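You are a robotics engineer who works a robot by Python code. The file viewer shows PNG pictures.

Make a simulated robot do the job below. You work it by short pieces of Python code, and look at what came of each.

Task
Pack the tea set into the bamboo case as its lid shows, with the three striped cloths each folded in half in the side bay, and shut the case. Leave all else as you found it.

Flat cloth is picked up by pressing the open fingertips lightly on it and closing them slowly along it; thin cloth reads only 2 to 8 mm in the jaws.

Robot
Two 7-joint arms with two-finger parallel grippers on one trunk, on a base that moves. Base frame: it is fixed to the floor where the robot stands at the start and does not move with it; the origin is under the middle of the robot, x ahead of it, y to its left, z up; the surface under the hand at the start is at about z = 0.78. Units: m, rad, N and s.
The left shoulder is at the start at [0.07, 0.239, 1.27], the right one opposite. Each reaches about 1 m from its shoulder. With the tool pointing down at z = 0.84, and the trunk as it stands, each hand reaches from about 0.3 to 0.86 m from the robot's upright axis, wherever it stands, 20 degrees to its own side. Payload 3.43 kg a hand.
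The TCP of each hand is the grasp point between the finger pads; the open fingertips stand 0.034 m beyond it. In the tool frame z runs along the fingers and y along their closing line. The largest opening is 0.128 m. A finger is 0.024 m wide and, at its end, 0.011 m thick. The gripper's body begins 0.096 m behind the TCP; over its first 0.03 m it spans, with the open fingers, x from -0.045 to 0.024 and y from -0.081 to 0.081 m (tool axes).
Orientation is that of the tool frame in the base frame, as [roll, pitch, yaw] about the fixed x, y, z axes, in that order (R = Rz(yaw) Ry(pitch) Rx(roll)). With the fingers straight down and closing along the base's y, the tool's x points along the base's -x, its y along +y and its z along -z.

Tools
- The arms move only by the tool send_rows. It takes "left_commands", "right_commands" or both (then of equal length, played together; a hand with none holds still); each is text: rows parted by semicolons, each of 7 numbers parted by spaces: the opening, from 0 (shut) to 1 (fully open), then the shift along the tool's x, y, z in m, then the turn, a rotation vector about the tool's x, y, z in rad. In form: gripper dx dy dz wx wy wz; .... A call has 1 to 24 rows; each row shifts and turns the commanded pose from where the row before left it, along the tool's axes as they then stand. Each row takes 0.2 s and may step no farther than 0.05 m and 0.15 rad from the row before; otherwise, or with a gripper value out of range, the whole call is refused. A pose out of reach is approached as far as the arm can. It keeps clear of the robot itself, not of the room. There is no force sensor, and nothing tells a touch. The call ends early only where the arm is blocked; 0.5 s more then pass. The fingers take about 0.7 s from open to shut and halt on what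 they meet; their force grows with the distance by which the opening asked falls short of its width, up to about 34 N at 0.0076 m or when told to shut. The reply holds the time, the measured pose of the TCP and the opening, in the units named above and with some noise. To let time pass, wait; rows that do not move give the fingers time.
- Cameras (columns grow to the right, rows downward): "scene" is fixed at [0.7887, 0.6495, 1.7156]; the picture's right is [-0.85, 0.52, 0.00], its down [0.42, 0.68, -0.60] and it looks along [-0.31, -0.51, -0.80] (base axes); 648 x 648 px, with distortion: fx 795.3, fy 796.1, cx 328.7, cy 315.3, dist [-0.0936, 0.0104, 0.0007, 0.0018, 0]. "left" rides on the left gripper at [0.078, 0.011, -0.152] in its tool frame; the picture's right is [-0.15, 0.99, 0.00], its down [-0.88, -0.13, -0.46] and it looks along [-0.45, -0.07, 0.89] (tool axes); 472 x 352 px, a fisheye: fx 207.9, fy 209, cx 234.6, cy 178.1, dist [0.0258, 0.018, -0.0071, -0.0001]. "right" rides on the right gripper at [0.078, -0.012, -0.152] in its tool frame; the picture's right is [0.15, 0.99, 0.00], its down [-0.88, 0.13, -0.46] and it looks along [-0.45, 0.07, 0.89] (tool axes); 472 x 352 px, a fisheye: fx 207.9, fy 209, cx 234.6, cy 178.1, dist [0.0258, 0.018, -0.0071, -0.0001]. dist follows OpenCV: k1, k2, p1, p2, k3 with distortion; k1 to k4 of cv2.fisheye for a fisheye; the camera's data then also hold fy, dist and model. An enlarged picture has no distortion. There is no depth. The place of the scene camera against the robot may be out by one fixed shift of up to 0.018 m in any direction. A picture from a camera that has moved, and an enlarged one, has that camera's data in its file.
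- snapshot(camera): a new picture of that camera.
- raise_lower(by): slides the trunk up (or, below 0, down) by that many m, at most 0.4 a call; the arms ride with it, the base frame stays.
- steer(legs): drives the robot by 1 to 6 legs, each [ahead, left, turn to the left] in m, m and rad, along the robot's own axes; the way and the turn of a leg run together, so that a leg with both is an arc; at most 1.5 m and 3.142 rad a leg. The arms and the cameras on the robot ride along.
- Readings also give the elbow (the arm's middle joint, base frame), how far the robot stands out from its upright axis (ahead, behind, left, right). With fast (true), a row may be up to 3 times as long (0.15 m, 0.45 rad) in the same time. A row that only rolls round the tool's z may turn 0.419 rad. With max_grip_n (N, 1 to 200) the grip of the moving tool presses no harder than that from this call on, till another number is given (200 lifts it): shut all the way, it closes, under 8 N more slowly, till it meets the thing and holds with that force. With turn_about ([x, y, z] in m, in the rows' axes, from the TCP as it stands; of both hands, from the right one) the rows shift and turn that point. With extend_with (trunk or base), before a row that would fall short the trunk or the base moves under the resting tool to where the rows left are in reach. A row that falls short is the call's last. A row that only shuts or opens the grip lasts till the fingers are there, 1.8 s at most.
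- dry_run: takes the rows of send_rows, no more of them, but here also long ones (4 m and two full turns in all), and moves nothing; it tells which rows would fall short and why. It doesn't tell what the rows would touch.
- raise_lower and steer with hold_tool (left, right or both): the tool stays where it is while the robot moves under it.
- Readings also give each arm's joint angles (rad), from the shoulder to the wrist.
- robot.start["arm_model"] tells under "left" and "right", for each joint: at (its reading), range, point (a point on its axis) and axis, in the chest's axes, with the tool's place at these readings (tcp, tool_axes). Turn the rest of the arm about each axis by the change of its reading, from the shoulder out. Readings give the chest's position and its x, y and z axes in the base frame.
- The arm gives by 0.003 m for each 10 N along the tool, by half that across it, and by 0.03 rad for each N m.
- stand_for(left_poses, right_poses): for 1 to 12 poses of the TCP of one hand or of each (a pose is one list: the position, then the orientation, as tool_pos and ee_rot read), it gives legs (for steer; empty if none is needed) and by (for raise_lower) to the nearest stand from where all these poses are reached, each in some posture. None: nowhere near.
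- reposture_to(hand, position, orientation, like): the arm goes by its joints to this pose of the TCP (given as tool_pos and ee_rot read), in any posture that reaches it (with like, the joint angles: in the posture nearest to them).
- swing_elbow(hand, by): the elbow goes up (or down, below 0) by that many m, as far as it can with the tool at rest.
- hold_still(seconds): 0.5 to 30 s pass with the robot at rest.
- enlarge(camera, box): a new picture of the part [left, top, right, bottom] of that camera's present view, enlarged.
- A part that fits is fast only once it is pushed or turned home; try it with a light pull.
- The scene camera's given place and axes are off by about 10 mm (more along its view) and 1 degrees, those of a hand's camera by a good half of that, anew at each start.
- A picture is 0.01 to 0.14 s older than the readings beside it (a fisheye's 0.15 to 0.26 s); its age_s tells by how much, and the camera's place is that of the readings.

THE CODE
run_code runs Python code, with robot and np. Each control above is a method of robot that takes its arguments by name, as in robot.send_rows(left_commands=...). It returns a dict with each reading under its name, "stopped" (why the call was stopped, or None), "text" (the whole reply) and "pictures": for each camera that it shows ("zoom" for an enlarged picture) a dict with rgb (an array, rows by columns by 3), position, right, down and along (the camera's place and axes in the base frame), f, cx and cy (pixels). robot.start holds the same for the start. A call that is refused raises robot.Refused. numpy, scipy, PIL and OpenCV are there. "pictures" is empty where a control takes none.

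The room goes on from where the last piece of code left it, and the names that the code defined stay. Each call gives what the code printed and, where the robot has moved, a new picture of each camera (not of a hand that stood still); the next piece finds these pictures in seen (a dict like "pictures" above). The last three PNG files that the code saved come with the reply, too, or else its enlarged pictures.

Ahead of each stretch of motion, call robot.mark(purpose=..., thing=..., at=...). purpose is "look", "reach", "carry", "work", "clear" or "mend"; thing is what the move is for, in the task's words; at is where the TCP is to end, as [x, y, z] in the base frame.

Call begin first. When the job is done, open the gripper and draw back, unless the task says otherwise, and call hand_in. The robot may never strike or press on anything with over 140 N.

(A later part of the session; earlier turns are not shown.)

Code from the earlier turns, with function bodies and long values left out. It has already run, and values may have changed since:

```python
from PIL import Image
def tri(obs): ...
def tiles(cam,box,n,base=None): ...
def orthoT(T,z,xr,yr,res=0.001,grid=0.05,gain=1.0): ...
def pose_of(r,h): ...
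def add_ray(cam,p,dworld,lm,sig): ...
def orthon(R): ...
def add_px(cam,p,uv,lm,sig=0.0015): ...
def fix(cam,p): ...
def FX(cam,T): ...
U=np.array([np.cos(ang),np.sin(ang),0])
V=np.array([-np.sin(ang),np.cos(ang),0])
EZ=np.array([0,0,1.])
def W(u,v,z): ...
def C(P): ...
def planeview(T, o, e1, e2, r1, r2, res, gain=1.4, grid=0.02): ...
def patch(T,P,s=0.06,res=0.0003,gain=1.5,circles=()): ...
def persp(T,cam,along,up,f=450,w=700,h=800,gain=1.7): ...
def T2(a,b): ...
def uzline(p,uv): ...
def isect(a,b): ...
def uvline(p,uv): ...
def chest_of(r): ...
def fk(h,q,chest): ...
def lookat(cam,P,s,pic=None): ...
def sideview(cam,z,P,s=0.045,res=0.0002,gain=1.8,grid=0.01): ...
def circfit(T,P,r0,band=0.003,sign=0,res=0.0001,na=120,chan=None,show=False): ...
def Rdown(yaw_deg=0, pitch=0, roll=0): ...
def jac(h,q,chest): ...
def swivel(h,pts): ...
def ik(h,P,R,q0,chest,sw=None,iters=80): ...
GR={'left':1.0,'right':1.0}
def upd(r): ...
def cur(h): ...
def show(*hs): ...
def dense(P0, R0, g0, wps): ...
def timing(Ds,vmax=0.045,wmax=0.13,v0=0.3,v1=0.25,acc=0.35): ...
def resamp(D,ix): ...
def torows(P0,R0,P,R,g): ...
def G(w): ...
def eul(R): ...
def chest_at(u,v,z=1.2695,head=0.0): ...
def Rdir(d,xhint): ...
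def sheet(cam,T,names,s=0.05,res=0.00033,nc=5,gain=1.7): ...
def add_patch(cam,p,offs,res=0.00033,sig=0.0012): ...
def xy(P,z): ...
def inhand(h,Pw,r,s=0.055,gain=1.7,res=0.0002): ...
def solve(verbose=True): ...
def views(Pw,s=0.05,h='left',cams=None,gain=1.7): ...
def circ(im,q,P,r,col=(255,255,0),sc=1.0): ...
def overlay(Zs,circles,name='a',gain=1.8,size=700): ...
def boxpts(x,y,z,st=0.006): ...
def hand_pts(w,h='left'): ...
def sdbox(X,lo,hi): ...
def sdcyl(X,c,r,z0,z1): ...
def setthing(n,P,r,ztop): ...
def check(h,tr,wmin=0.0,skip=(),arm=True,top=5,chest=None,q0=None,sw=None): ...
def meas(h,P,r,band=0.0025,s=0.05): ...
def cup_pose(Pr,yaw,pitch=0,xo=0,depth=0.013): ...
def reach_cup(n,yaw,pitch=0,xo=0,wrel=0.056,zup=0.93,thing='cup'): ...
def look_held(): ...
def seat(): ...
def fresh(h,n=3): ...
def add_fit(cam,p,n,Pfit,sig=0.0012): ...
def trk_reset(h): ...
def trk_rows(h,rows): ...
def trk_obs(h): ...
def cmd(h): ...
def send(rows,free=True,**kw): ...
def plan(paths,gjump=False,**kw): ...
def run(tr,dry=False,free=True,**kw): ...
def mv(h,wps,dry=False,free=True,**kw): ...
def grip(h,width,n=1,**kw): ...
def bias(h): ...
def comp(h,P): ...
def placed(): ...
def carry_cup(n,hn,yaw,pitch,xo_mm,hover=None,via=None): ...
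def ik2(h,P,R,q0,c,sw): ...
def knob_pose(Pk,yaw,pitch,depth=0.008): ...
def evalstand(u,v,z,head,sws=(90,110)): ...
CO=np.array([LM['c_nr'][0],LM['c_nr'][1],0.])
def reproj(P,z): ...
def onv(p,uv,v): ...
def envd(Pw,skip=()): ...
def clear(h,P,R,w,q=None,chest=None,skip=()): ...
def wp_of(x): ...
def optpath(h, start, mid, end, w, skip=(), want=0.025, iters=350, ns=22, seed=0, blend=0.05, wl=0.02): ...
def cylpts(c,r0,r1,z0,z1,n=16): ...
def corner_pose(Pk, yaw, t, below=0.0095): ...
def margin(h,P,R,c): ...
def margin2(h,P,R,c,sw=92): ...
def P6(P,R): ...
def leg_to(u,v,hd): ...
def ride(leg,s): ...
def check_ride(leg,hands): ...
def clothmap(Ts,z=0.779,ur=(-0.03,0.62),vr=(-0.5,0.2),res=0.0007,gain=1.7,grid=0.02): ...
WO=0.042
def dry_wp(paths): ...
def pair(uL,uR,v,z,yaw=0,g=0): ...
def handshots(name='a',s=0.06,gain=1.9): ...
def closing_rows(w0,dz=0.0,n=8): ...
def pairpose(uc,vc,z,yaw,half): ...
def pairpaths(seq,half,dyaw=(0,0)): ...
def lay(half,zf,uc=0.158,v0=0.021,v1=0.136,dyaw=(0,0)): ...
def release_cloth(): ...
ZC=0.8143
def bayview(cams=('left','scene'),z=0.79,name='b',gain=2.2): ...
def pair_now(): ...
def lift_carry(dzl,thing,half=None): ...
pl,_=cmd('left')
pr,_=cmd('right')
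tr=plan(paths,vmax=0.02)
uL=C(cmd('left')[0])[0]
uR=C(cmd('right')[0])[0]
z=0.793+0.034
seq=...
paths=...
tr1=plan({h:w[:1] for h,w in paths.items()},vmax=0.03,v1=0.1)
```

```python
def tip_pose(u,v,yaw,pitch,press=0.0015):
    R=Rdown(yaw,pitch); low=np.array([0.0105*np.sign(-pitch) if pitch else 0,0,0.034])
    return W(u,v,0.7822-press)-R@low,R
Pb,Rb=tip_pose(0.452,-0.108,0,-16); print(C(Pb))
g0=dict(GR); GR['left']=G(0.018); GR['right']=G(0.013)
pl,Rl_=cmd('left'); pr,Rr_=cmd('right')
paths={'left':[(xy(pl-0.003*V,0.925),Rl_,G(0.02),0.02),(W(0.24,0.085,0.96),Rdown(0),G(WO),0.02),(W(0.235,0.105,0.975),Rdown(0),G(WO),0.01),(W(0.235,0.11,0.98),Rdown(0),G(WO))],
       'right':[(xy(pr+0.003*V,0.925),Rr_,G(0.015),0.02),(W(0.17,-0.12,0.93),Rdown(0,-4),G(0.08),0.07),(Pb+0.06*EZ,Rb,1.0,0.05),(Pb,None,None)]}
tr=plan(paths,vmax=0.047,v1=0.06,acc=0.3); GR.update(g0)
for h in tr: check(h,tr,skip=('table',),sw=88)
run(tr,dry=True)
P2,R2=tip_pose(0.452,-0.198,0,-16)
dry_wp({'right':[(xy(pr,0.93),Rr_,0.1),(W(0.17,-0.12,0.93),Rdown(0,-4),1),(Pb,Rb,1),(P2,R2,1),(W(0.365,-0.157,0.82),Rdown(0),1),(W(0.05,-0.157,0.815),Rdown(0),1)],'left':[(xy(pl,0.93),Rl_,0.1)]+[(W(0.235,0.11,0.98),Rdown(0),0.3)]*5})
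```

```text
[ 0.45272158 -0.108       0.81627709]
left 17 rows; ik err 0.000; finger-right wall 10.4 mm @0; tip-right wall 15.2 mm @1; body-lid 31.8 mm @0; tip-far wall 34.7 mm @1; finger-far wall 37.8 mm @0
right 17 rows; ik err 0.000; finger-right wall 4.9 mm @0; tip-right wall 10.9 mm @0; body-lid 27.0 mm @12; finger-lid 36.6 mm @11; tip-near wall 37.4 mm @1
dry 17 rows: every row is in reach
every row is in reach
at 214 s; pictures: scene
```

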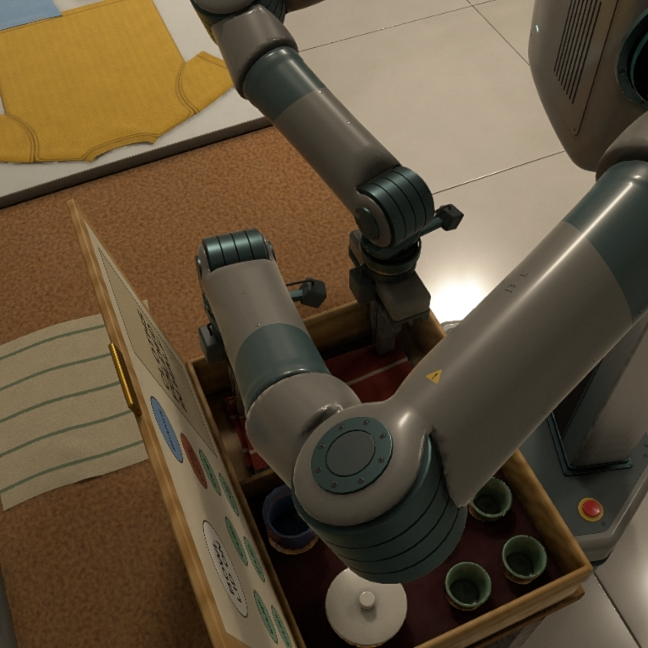

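```python
show()
import inspect
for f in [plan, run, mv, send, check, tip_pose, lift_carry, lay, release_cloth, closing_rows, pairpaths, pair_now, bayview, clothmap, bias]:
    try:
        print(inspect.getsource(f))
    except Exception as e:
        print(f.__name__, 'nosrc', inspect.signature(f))
print(type(tr), {h:len(tr[h]) for h in tr})
```

```text
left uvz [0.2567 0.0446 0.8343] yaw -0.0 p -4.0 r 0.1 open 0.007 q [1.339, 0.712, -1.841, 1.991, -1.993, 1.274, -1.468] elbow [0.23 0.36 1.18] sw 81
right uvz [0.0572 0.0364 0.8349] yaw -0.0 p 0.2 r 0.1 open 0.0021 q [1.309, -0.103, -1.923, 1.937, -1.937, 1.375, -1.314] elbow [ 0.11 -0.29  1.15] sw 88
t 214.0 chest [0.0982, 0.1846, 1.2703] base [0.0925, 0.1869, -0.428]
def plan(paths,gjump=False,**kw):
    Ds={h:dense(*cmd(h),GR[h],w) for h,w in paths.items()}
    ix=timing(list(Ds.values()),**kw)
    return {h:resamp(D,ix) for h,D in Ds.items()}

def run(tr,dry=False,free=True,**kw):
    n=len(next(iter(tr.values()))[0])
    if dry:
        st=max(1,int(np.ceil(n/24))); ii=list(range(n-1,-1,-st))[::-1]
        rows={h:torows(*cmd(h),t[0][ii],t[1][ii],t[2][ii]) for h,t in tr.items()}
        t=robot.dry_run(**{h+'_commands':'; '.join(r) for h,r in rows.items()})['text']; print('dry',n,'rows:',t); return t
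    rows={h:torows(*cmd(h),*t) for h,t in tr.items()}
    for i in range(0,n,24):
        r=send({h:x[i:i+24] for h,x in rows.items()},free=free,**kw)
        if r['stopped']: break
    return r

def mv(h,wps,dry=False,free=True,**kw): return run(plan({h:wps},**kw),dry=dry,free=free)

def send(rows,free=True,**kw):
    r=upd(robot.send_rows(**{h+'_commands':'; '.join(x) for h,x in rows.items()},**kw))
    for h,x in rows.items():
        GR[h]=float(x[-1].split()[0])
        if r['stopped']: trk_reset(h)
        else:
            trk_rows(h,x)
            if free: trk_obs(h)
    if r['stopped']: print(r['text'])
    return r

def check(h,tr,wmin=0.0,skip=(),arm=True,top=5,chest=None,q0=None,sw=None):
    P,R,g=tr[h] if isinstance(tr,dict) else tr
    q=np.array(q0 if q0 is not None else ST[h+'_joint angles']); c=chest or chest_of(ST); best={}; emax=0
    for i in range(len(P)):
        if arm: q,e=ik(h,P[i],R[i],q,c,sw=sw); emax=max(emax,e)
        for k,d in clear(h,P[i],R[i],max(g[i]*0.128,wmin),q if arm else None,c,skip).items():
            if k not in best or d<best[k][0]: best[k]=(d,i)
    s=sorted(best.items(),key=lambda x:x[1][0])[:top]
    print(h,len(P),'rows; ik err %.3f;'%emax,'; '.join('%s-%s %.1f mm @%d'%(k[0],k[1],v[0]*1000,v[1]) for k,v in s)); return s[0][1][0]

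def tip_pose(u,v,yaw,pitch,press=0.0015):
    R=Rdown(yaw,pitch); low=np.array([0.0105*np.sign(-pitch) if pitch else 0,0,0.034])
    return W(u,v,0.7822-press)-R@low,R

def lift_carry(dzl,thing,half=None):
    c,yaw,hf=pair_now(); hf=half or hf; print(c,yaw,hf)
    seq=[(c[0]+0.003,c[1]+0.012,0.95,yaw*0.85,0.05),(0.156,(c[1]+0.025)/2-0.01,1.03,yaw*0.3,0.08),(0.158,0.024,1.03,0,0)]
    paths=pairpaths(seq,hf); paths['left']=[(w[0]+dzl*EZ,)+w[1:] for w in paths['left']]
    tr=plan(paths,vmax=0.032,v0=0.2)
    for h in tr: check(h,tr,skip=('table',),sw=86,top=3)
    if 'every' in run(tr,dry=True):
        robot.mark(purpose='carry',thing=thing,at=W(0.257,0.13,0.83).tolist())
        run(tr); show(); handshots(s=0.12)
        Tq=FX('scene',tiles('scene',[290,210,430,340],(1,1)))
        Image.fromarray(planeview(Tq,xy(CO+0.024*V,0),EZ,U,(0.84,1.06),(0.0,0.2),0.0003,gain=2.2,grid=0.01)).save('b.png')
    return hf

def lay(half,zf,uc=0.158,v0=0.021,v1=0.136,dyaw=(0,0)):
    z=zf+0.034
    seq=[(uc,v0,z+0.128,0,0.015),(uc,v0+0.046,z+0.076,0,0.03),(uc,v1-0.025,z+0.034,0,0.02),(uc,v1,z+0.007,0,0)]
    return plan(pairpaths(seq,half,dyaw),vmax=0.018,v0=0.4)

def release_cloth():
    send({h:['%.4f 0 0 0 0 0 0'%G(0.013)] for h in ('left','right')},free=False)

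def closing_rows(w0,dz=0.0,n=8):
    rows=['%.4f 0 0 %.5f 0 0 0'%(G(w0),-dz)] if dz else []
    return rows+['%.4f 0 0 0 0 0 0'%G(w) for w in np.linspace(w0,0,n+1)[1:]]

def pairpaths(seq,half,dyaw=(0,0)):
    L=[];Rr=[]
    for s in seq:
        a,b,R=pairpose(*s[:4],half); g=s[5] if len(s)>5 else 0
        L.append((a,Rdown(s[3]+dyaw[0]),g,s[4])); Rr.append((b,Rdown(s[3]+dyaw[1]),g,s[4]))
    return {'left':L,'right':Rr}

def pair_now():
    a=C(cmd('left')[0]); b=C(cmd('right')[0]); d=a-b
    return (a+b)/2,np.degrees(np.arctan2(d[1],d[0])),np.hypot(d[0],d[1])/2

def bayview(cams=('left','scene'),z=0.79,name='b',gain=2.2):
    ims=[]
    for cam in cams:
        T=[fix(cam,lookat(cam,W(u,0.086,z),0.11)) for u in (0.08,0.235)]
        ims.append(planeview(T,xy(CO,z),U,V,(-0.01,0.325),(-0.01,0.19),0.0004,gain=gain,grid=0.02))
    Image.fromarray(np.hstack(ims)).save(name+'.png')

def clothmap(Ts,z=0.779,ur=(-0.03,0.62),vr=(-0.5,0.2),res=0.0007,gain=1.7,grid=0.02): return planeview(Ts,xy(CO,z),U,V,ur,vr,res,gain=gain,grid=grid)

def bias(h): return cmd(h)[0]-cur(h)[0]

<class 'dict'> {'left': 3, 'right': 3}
at 214 s; pictures: none, as the robot has not moved
```

```python
print(len(tr['left'][0]), C(tr['left'][0][-1]), C(tr['right'][0][-1]), tr['left'][2][:4], tr['right'][2][:4])
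robot.mark(purpose='clear',thing='red striped cloth',at=W(0.235,0.11,0.98).tolist())
send({'left':['%.4f 0 0 0 0 0 0'%G(0.018)],'right':['%.4f 0 0 0 0 0 0'%G(0.013)]},free=False)
robot.mark(purpose='reach',thing='beige striped cloth',at=Pb.tolist())
r=run(tr,free=False); show(); print(bias('right'))
bayview()
```

```text
17 [0.235 0.11  0.98 ] [ 0.45272158 -0.108       0.81627709] [0.14288881 0.14736381 0.15409372 0.18917656] [0.10382631 0.10830131 0.11503122 0.21447052]
left uvz [0.2349 0.1094 0.9803] yaw -0.1 p -0.1 r -0.0 open 0.0419 q [1.574, 0.925, -1.733, 2.213, -1.672, 1.442, -1.553] elbow [0.2  0.44 1.26] sw 84
right uvz [ 0.4531 -0.1085  0.8174] yaw 0.2 p -16.0 r 0.1 open 0.1279 q [1.304, -0.126, -1.782, 0.784, -1.836, 1.042, -2.412] elbow [ 0.11 -0.28  1.15] sw 86
t 218.6 chest [0.0986, 0.1847, 1.2695] base [0.0925, 0.1869, -0.428]
[-0.0003592   0.00049256 -0.00110388]
at 219 s; pictures: scene, right, left, b.png
```

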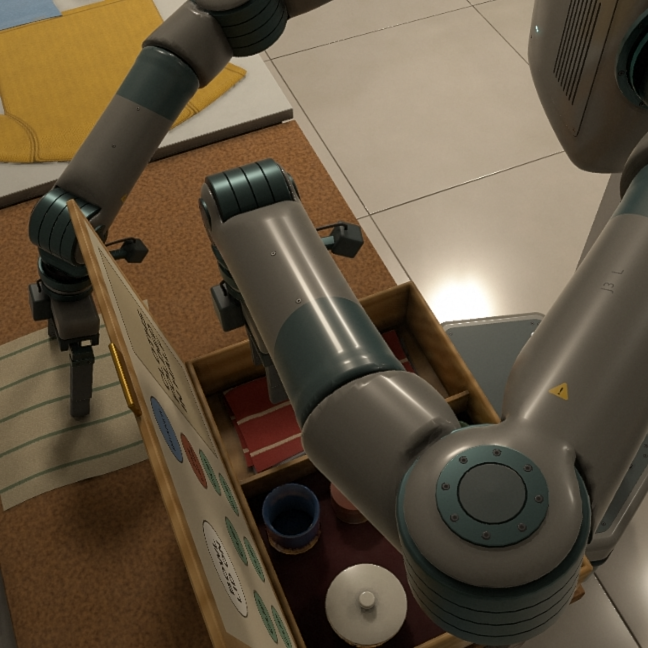

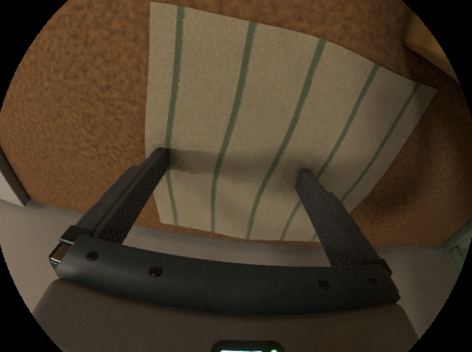

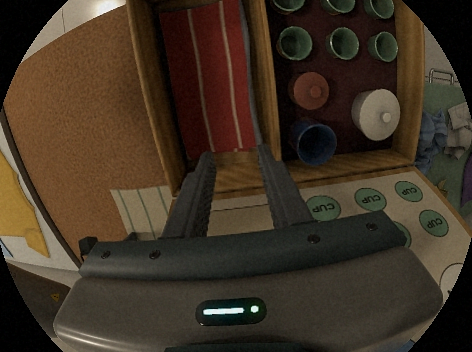

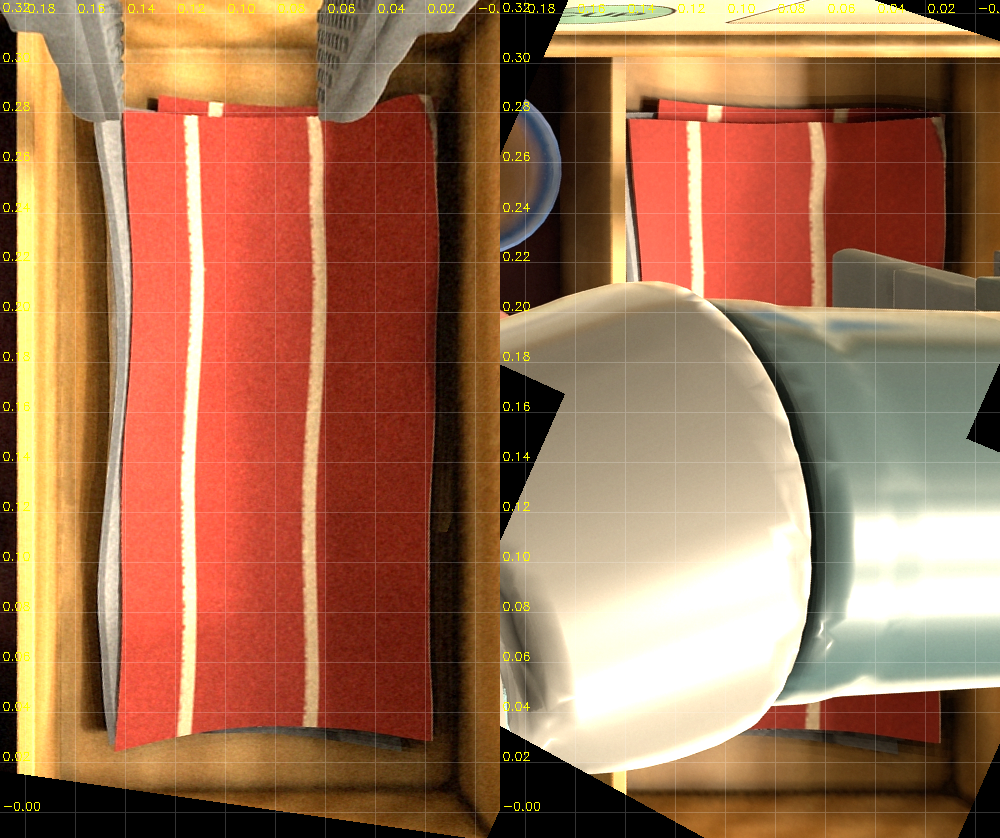

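```python
P2,R2=tip_pose(0.452,-0.198,0,-16)
tr=plan({'right':[(P2,R2,1.0,0)]},vmax=0.016,v0=0.3)
check('right',tr,skip=('table',),sw=86)
if 'every' in run(tr,dry=True):
    robot.mark(purpose='work',thing='beige striped cloth',at=P2.tolist())
    run(tr,free=False); show(); print(bias('right'))
    T=FX('right',tiles('right',[90,0,450,260],(2,2)))
    Ts=FX('scene',tiles('scene',[0,230,220,520],(1,1)))
    a=clothmap(T,ur=(0.28,0.62),vr=(-0.34,0.08),res=0.0006); b=clothmap(Ts,ur=(0.28,0.62),vr=(-0.34,0.08),res=0.0006)
    Image.fromarray(np.hstack([a,b])).save('b.png')
```

```text
right 9 rows; ik err 0.000; body-lid 55.1 mm @0; wrist-lid 64.4 mm @0; fore-lid 68.4 mm @0; finger-lid 91.2 mm @0; body-far wall 97.7 mm @0
dry 9 rows: every row is in reach
left uvz [0.2349 0.1097 0.9802] yaw -0.1 p -0.1 r -0.0 open 0.0419 q [1.574, 0.927, -1.733, 2.213, -1.672, 1.442, -1.553] elbow [0.2  0.44 1.26] sw 84
right uvz [ 0.4529 -0.1971  0.8174] yaw 0.3 p -16.1 r -0.0 open 0.1277 q [1.318, 0.035, -1.773, 0.874, -1.817, 1.014, -2.489] elbow [ 0.1  -0.35  1.16] sw 84
t 220.8 chest [0.0985, 0.1847, 1.2695] base [0.0925, 0.1869, -0.426]
[-0.00033941 -0.00085932 -0.00110362]
at 221 s; pictures: scene, right, b.png
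```

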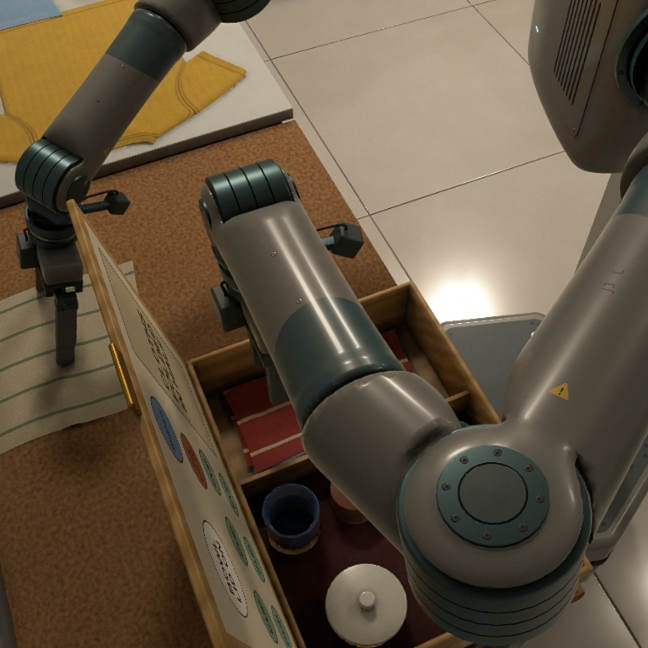

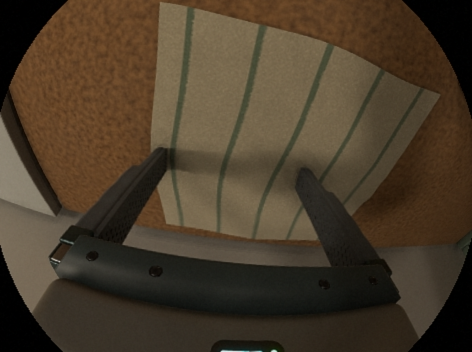

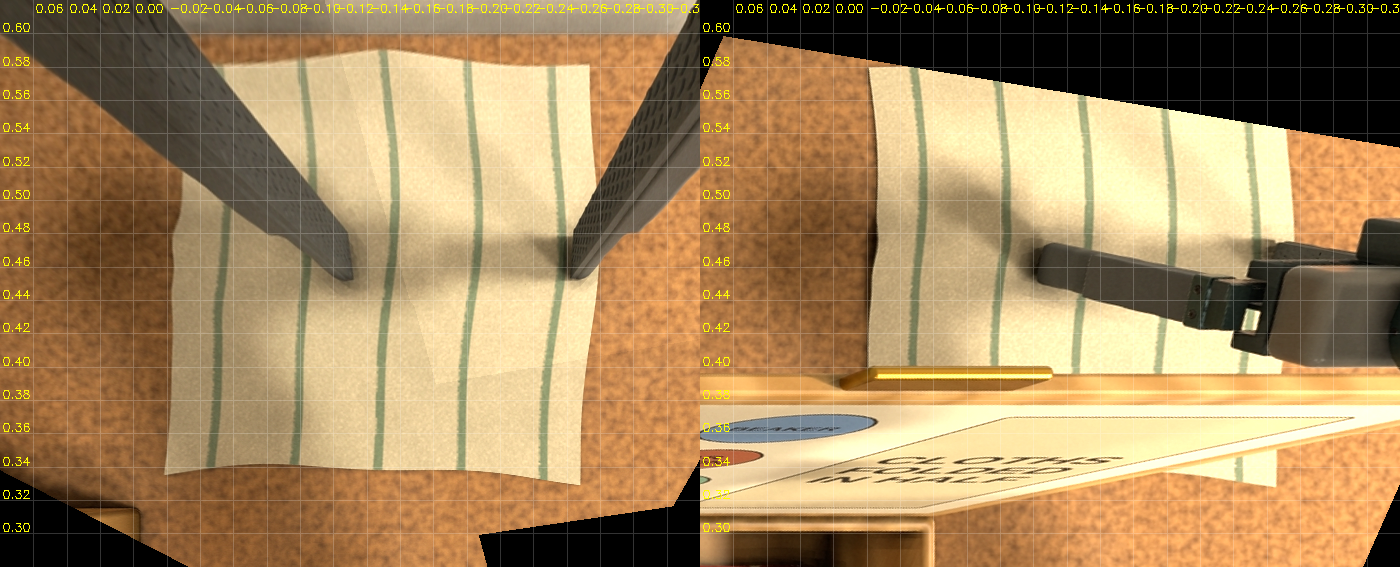

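```python
P3=W(0.364,-0.149,0.8148); R3=Rdown(0,0)
Pc=cmd('right')[0]
tr=plan({'right':[(Pc+0.018*EZ-0.004*U,Rdown(0,-14),1.0,0.015),(P3+0.018*EZ+0.003*U,Rdown(0,-1),1.0,0.015),(P3,R3,1.0,0)]},vmax=0.025,v0=0.4,v1=0.25)
check('right',tr,skip=('table',),sw=86)
print(np.round([C(p) for p in tr['right'][0]],4))
if 'every' in run(tr,dry=True):
    robot.mark(purpose='reach',thing='beige striped cloth',at=P3.tolist())
    run(tr,free=False); show(); print(bias('right'))
    T=FX('right',tiles('right',[60,0,420,300],(2,2)))
    a=clothmap(T,ur=(0.28,0.62),vr=(-0.34,0.08),res=0.0006)
    Image.fromarray(a).save('b.png')
```

```text
right 8 rows; ik err 0.000; body-lid 66.0 mm @7; finger-lid 70.8 mm @6; finger-far wall 77.9 mm @7; finger-right wall 77.9 mm @7; body-far wall 78.8 mm @7
[[ 0.4505 -0.1978  0.8243]
 [ 0.4399 -0.1927  0.8337]
 [ 0.4208 -0.1813  0.8338]
 [ 0.401  -0.1694  0.8334]
 [ 0.3829 -0.1585  0.8331]
 [ 0.3698 -0.151   0.8294]
 [ 0.365  -0.149   0.8202]
 [ 0.364  -0.149   0.8148]]
dry 8 rows: every row is in reach
left uvz [0.235  0.1095 0.9802] yaw -0.1 p -0.1 r -0.0 open 0.0419 q [1.574, 0.927, -1.733, 2.213, -1.672, 1.442, -1.553] elbow [0.2  0.44 1.26] sw 84
right uvz [ 0.3641 -0.1488  0.8159] yaw -0.1 p -0.2 r -0.0 open 0.1279 q [1.325, 0.023, -1.775, 1.019, -1.682, 1.262, -2.396] elbow [ 0.1  -0.34  1.16] sw 85
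t 223.0 chest [0.0987, 0.1844, 1.2695] base [0.0925, 0.1869, -0.426]
[-0.00011841 -0.00014253 -0.00109682]
at 223 s; pictures: scene, right, b.png
```

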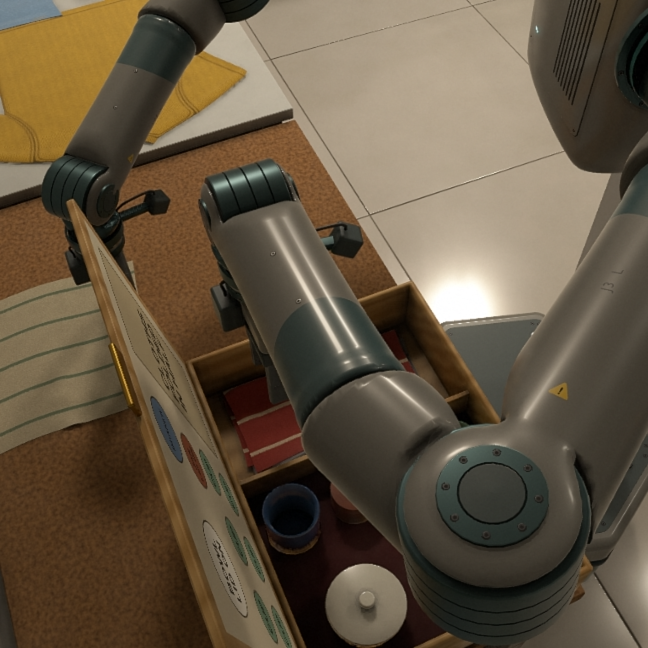

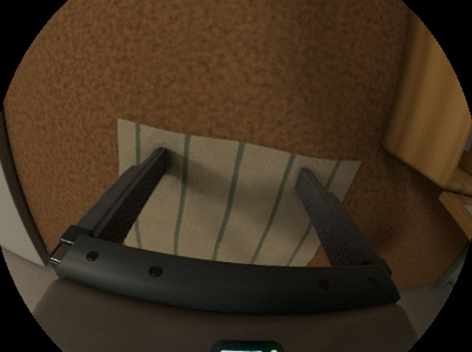

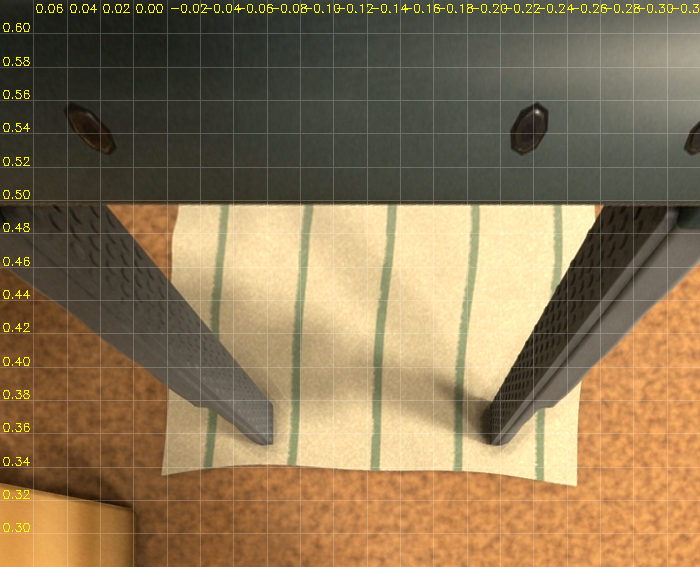

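```python
P4=W(0.052,-0.153,0.8148)
tr=plan({'right':[(P4,R3,1.0,0)]},vmax=0.024,v0=0.3)
check('right',tr,skip=('table',),sw=86)
if 'every' in run(tr,dry=True):
    robot.mark(purpose='work',thing='beige striped cloth',at=P4.tolist())
    run(tr,free=False); show(); print(bias('right'))
    T=FX('right',tiles('right',[60,0,420,300],(2,2)))
    Ts=FX('scene',tiles('scene',[100,120,400,400],(2,2)))
    Tl=FX('left',tiles('left',[0,0,200,300],(1,2)))
    kw=dict(ur=(-0.02,0.34),vr=(-0.32,0.02),res=0.0006)
    Image.fromarray(np.hstack([clothmap(T,**kw),clothmap(Ts,**kw),clothmap(Tl,**kw)])).save('b.png')
```

```text
right 16 rows; ik err 0.000; body-lid 66.1 mm @0; finger-lid 68.3 mm @1; finger-far wall 68.6 mm @2; finger-right wall 68.6 mm @2; body-far wall 72.5 mm @2
dry 16 rows: every row is in reach
left uvz [0.235  0.1094 0.9801] yaw -0.1 p -0.1 r -0.0 open 0.0419 q [1.573, 0.927, -1.733, 2.21, -1.672, 1.442, -1.557] elbow [0.2  0.44 1.26] sw 84
right uvz [ 0.0526 -0.1534  0.8153] yaw -0.1 p -0.2 r 0.1 open 0.1279 q [1.274, 0.38, -1.936, 2.176, -2.086, 1.361, -1.531] elbow [ 0.03 -0.48  1.14] sw 86
t 226.7 chest [0.0978, 0.1841, 1.2694] base [0.0925, 0.1869, -0.428]
[-0.00050322  0.0004045  -0.00049458]
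at 227 s; pictures: scene, right, b.png
```

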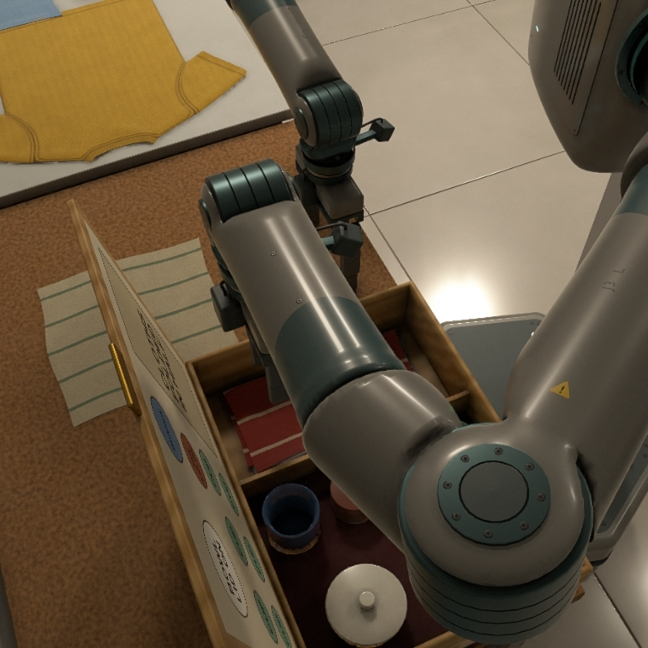

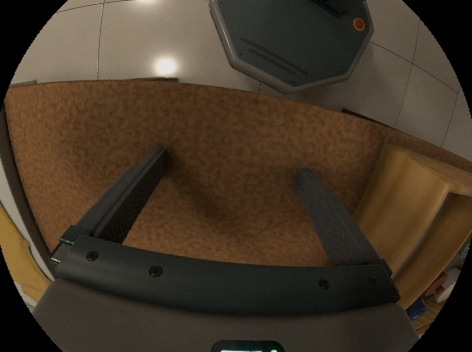

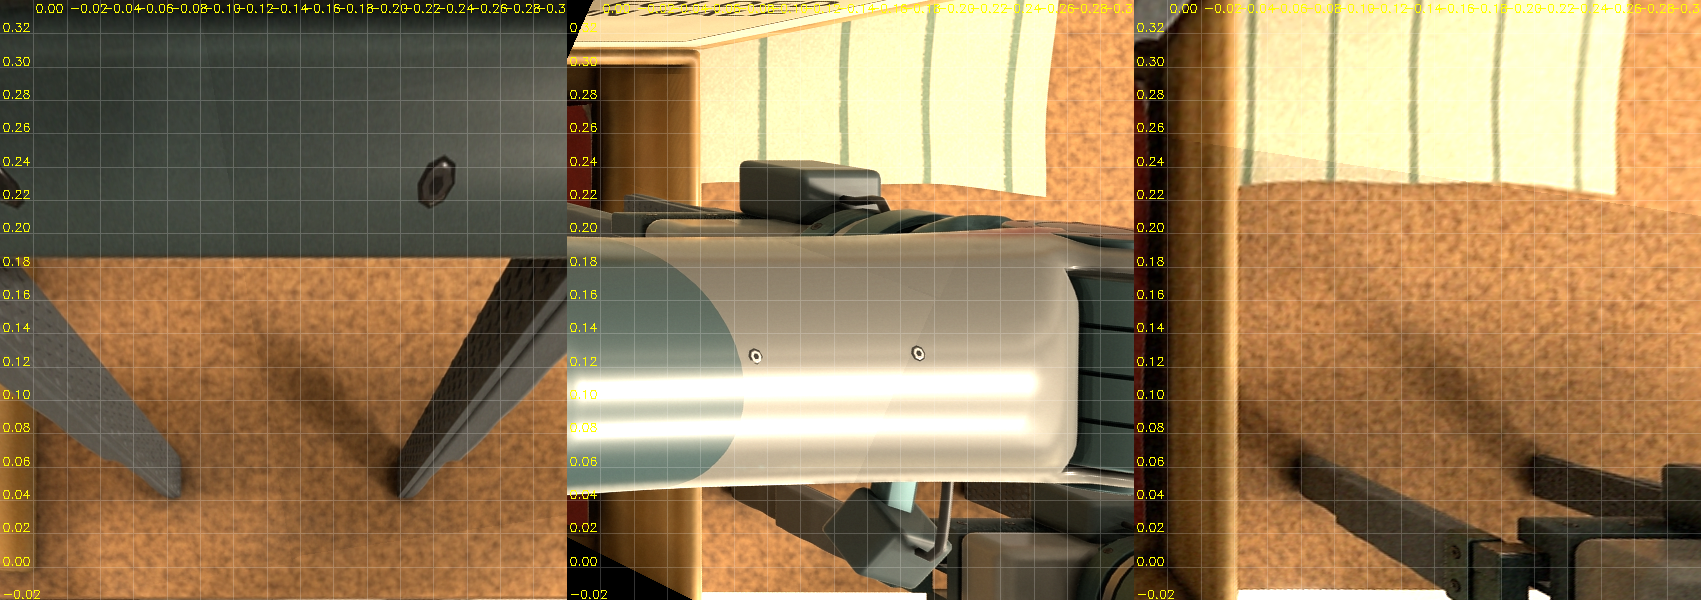

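```python
P5=W(0.263,-0.148,0.8133)
Pc=cmd('right')[0]
tr=plan({'right':[(Pc+0.02*EZ+0.006*U,R3,1.0,0.02),(P5+0.022*EZ-0.004*U,R3,1.0,0.02),(P5,R3,1.0,0)]},vmax=0.04,v0=0.4,v1=0.15)
check('right',tr,skip=('table',),sw=86)
print(np.round([C(p) for p in tr['right'][0]],4))
if 'every' in run(tr,dry=True):
    robot.mark(purpose='mend',thing='beige striped cloth',at=P5.tolist())
    run(tr,free=False); show(); print(bias('right'))
    T=FX('right',tiles('right',[60,0,420,300],(2,2)))
    Image.fromarray(clothmap(T,ur=(0.16,0.42),vr=(-0.32,0.02),res=0.0006)).save('b.png')
```

```text
right 9 rows; ik err 0.000; finger-right wall 67.0 mm @8; body-right wall 70.5 mm @8; tip-right wall 73.0 mm @8; body-lid 73.2 mm @8; finger-far wall 73.8 mm @8
[[ 0.0581 -0.153   0.8271]
 [ 0.0821 -0.1524  0.8349]
 [ 0.1188 -0.1515  0.835 ]
 [ 0.1565 -0.1506  0.835 ]
 [ 0.1942 -0.1496  0.8351]
 [ 0.2276 -0.1488  0.8352]
 [ 0.2518 -0.1482  0.8325]
 [ 0.2614 -0.148   0.8203]
 [ 0.263  -0.148   0.8133]]
dry 9 rows: every row is in reach
left uvz [0.2344 0.1094 0.9805] yaw -0.1 p -0.1 r -0.0 open 0.0419 q [1.573, 0.927, -1.733, 2.211, -1.672, 1.442, -1.555] elbow [0.2  0.44 1.26] sw 84
right uvz [ 0.2625 -0.1481  0.8154] yaw -0.1 p 0.0 r -0.0 open 0.1279 q [1.332, 0.197, -1.817, 1.496, -1.798, 1.265, -2.073] elbow [ 0.08 -0.41  1.16] sw 85
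t 229.0 chest [0.0974, 0.1844, 1.2696] base [0.0925, 0.1869, -0.428]
[ 5.48394770e-04  3.29933856e-05 -2.10401123e-03]
at 229 s; pictures: scene, right, b.png
```

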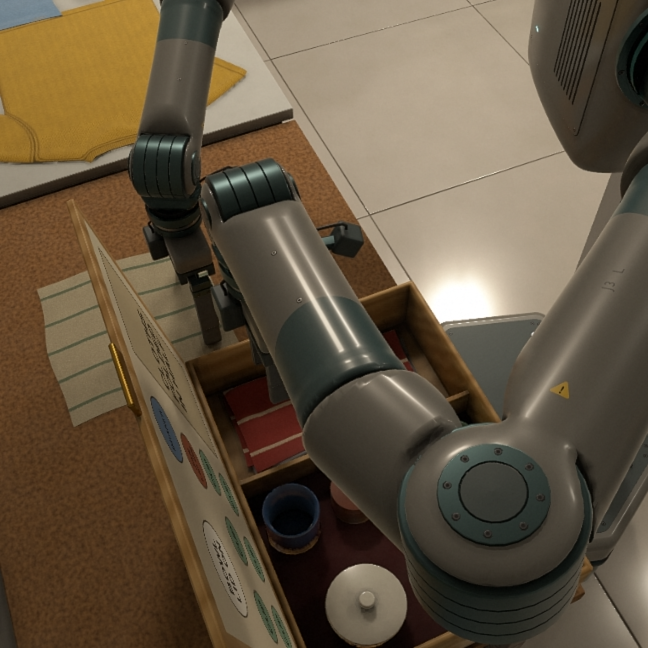

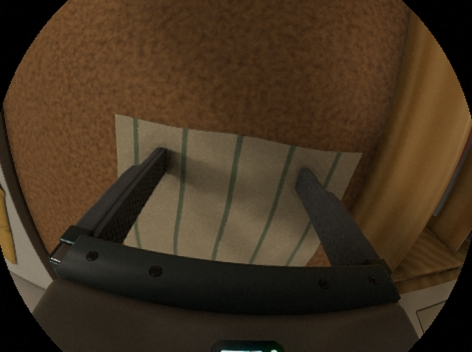

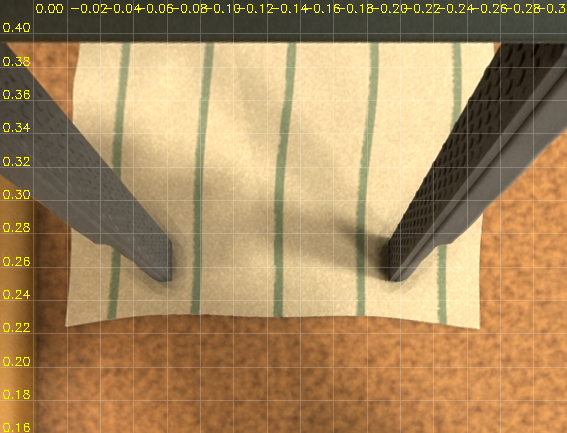

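```python
P6=W(0.060,-0.151,0.8133)
tr=plan({'right':[(P6,R3,1.0,0)]},vmax=0.016,v0=0.3)
check('right',tr,skip=('table',),sw=86)
if 'every' in run(tr,dry=True):
    robot.mark(purpose='work',thing='beige striped cloth',at=P6.tolist())
    run(tr,free=False); show(); print(bias('right'))
    T=FX('right',tiles('right',[60,0,420,300],(2,2)))
    Ts=FX('scene',tiles('scene',[100,120,400,400],(2,2)))
    Tl=FX('left',tiles('left',[0,0,200,300],(1,2)))
    kw=dict(ur=(-0.02,0.38),vr=(-0.32,0.02),res=0.0006,gain=1.4)
    Image.fromarray(np.hstack([clothmap(T,**kw),clothmap(Ts,**kw),clothmap(Tl,**kw)])).save('b.png')
```

```text
right 16 rows; ik err 0.000; finger-right wall 67.1 mm @0; body-right wall 70.6 mm @0; tip-right wall 73.1 mm @0; body-lid 75.7 mm @0; finger-far wall 76.1 mm @0
dry 16 rows: every row is in reach
left uvz [0.2352 0.1096 0.98  ] yaw -0.1 p -0.1 r -0.0 open 0.0419 q [1.574, 0.927, -1.733, 2.211, -1.67, 1.442, -1.557] elbow [0.2  0.44 1.26] sw 84
right uvz [ 0.0628 -0.1509  0.8156] yaw -0.1 p -0.5 r 0.0 open 0.1279 q [1.283, 0.372, -1.932, 2.152, -2.073, 1.351, -1.548] elbow [ 0.03 -0.48  1.14] sw 85
t 232.8 chest [0.0981, 0.1842, 1.2687] base [0.0925, 0.1869, -0.428]
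[-0.00272437  0.00032086 -0.00230461]
at 233 s; pictures: scene, right, b.png
```

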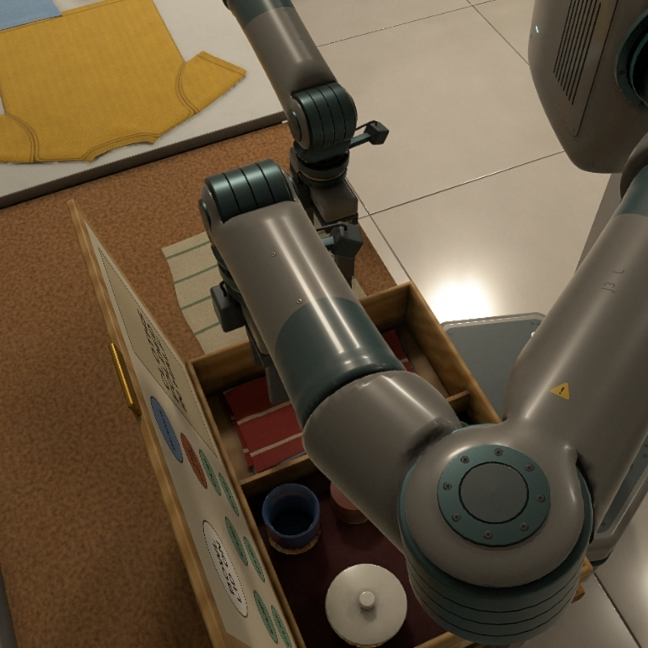

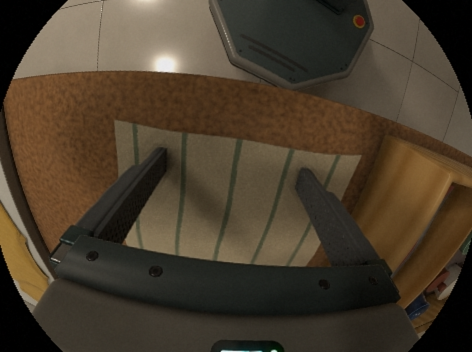

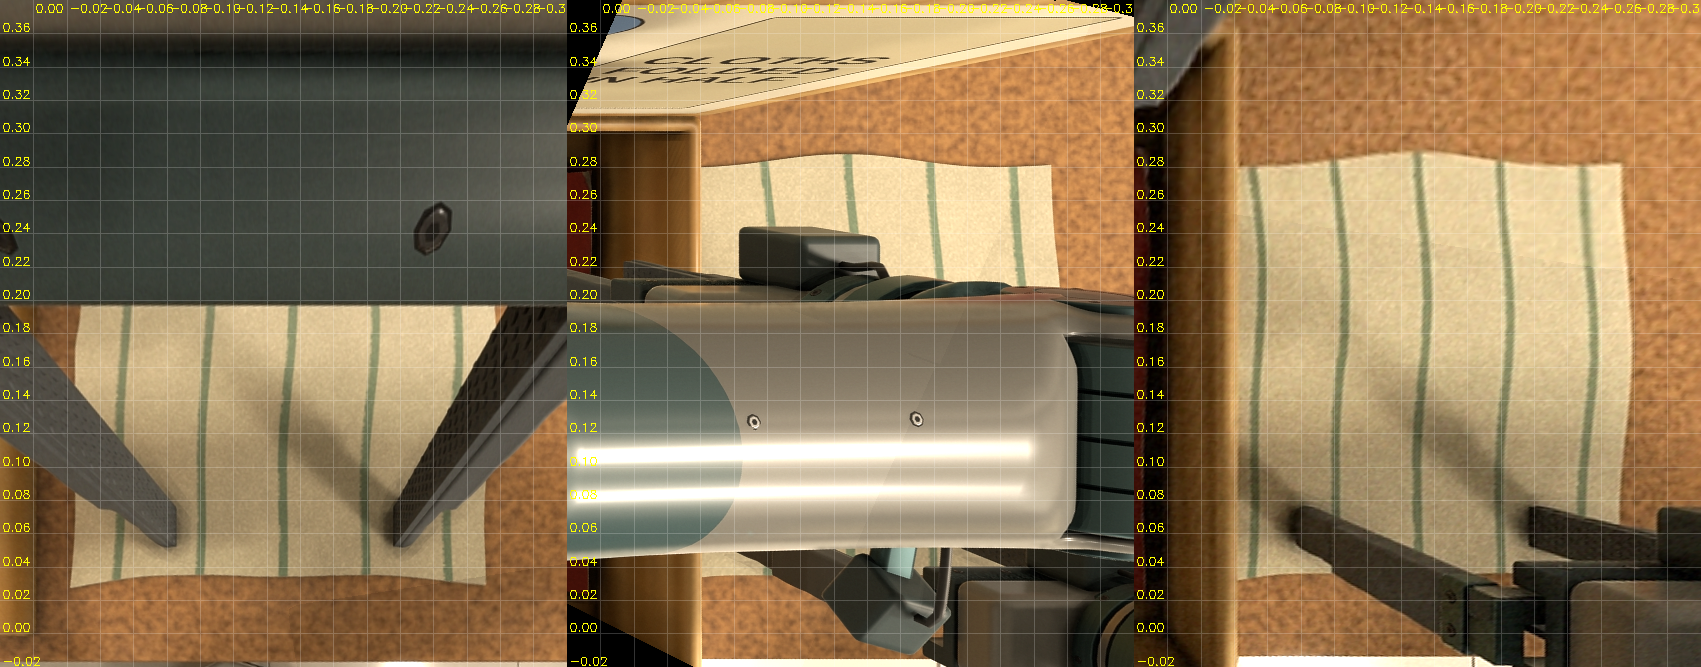

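```python
PR=W(0.060,-0.149,ZC); PL=W(0.260,-0.151,ZC); R0=Rdown(0,0)
Pc=cmd('right')[0]; Pl=cmd('left')[0]
trL=plan({'left':[(W(0.255,-0.13,0.95),R0,G(WO),0.05),(PL+0.03*EZ,R0,G(WO),0.02),(PL,R0,G(WO),0)]},vmax=0.04,v0=0.4,v1=0.12)
PLs,RLs,gLs=trL['left']; n=len(PLs); print(n)
# right: lift, narrow the fingers, come down with the left
s=np.arange(1,n+1)/n
zz=np.interp(s,[0,0.12,0.25,0.7,0.9,1.0],[Pc[2],0.826,0.836,0.836,0.822,ZC])
PRs=np.array([Pc+(PR-Pc)*min(1,max(0,(x-0.15)/0.5)) for x in s]); PRs[:,2]=zz
gR=np.interp(s,[0,0.12,0.55,1],[1,1,G(WO),G(WO)])
tr={'left':trL['left'],'right':(PRs,np.array([R0]*n),gR)}
print(np.round(zz,4),np.round(gR,2)); print(np.round([C(p) for p in PLs],3))
for h in tr: check(h,tr,skip=('table',),sw=86)
run(tr,dry=True)
```

```text
12
[0.8221 0.8296 0.836  0.836  0.836  0.836  0.836  0.836  0.8325 0.8267
 0.8207 0.8143] [1.   0.93 0.8  0.67 0.54 0.41 0.33 0.33 0.33 0.33 0.33 0.33]
[[ 0.236  0.095  0.978]
 [ 0.239  0.067  0.975]
 [ 0.242  0.028  0.97 ]
 [ 0.245 -0.011  0.965]
 [ 0.248 -0.05   0.96 ]
 [ 0.252 -0.09   0.955]
 [ 0.255 -0.124  0.936]
 [ 0.257 -0.14   0.9  ]
 [ 0.259 -0.147  0.865]
 [ 0.26  -0.151  0.838]
 [ 0.26  -0.151  0.822]
 [ 0.26  -0.151  0.814]]
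left 12 rows; ik err 0.000; upper-tab 46.2 mm @7; upper-lid 46.3 mm @7; fore-lid 53.2 mm @11; body-lid 57.2 mm @3; tip-right wall 59.8 mm @4
right 12 rows; ik err 0.000; finger-right wall 70.0 mm @0; body-right wall 71.8 mm @11; tip-right wall 76.0 mm @0; body-near wall 79.5 mm @11; finger-near wall 80.6 mm @0
dry 12 rows: every row is in reach
at 233 s; pictures: scene
```

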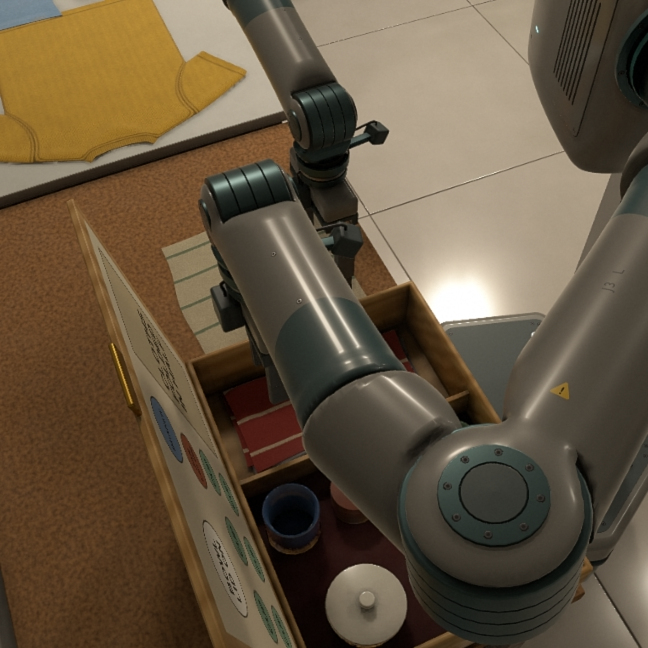

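```python
gR=np.interp(s,[0,0.2,0.62,1],[1,1,G(WO),G(WO)])
tr['right']=(PRs,np.array([R0]*n),gR)
robot.mark(purpose='reach',thing='beige striped cloth',at=PL.tolist())
run(tr,free=False); show(); print(bias('left'),bias('right'))
T=FX('right',tiles('right',[60,0,420,300],(2,2))); Tl=FX('left',tiles('left',[60,0,420,300],(2,2)))
kw=dict(ur=(-0.0,0.34),vr=(-0.30,0.0),res=0.0005,gain=1.5)
Image.fromarray(np.hstack([clothmap(T,**kw),clothmap(Tl,**kw)])).save('b.png')
```

```text
left uvz [ 0.2598 -0.1521  0.816 ] yaw -0.1 p -0.1 r -0.1 open 0.0419 q [1.323, 0.251, -1.803, 1.543, -1.819, 1.278, -1.489] elbow [0.25 0.17 1.16] sw 85
right uvz [ 0.0605 -0.1504  0.8157] yaw -0.1 p -0.1 r 0.1 open 0.0421 q [1.279, 0.367, -1.93, 2.15, -2.068, 1.356, -1.546] elbow [ 0.03 -0.47  1.14] sw 86
t 235.6 chest [0.0974, 0.1828, 1.2701] base [0.0925, 0.1869, -0.428]
[ 0.00029419  0.00107456 -0.00170235] [-0.00026965  0.0014844  -0.00140461]
at 236 s; pictures: scene, right, left, b.png
```

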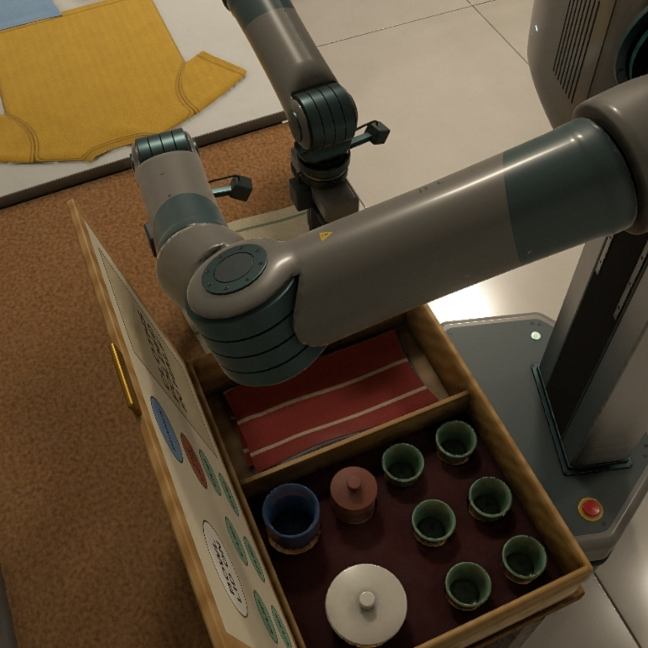

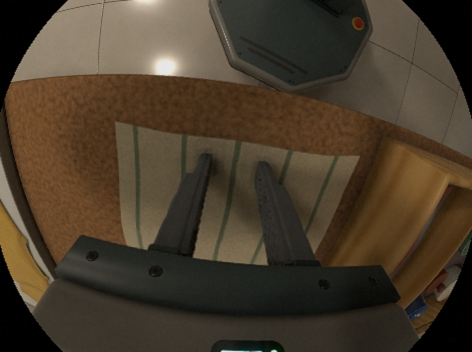

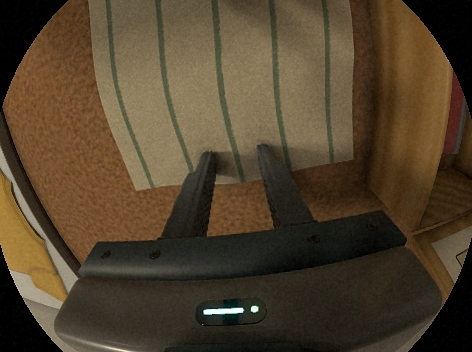

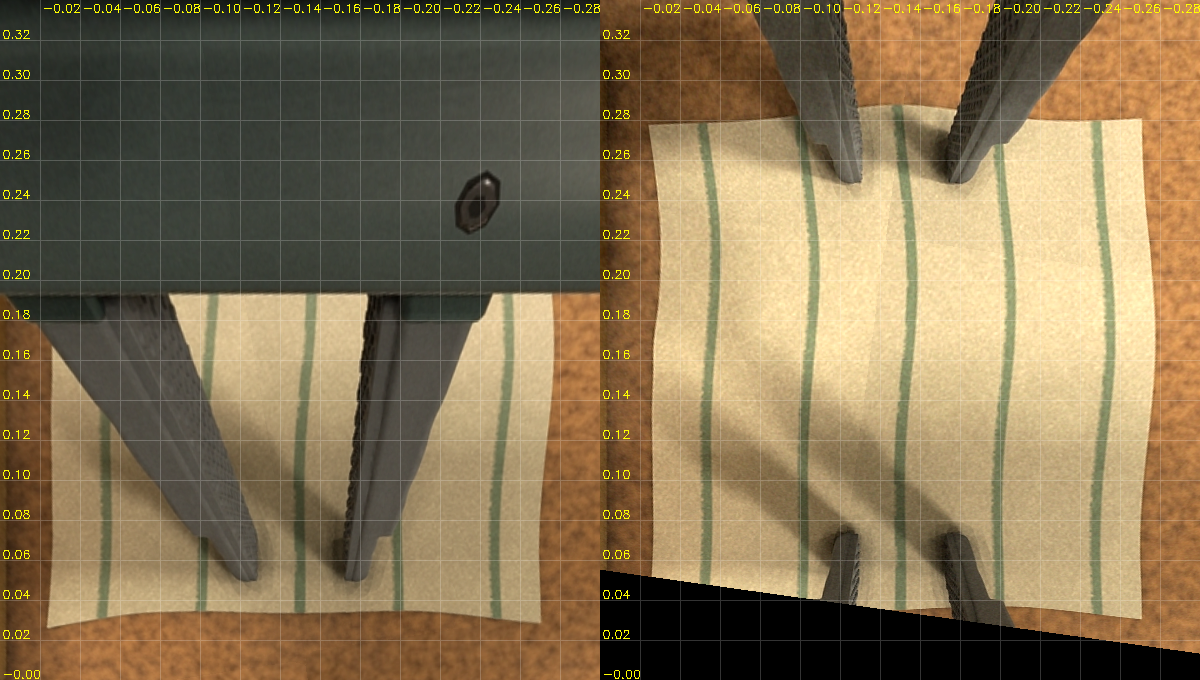

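```python
robot.mark(purpose='work',thing='beige striped cloth',at=PL.tolist())
send({h:closing_rows(WO,0,7) for h in ('left','right')},free=False); show(); print(bias('left'),bias('right'))
handshots(s=0.12)
```

```text
left uvz [ 0.2599 -0.1526  0.8161] yaw -0.1 p 0.0 r -0.0 open 0.0023 q [1.323, 0.251, -1.801, 1.541, -1.815, 1.278, -1.494] elbow [0.25 0.17 1.16] sw 85
right uvz [ 0.0605 -0.1498  0.8156] yaw 0.1 p 0.1 r -0.0 open 0.0023 q [1.279, 0.365, -1.929, 2.147, -2.063, 1.354, -1.552] elbow [ 0.03 -0.47  1.14] sw 86
t 237.8 chest [0.0974, 0.1827, 1.2699] base [0.0925, 0.1869, -0.426]
[ 0.00029419  0.00157456 -0.00180235] [-0.00036965  0.0008844  -0.00130461]
at 238 s; pictures: scene, right, left, a.png
```

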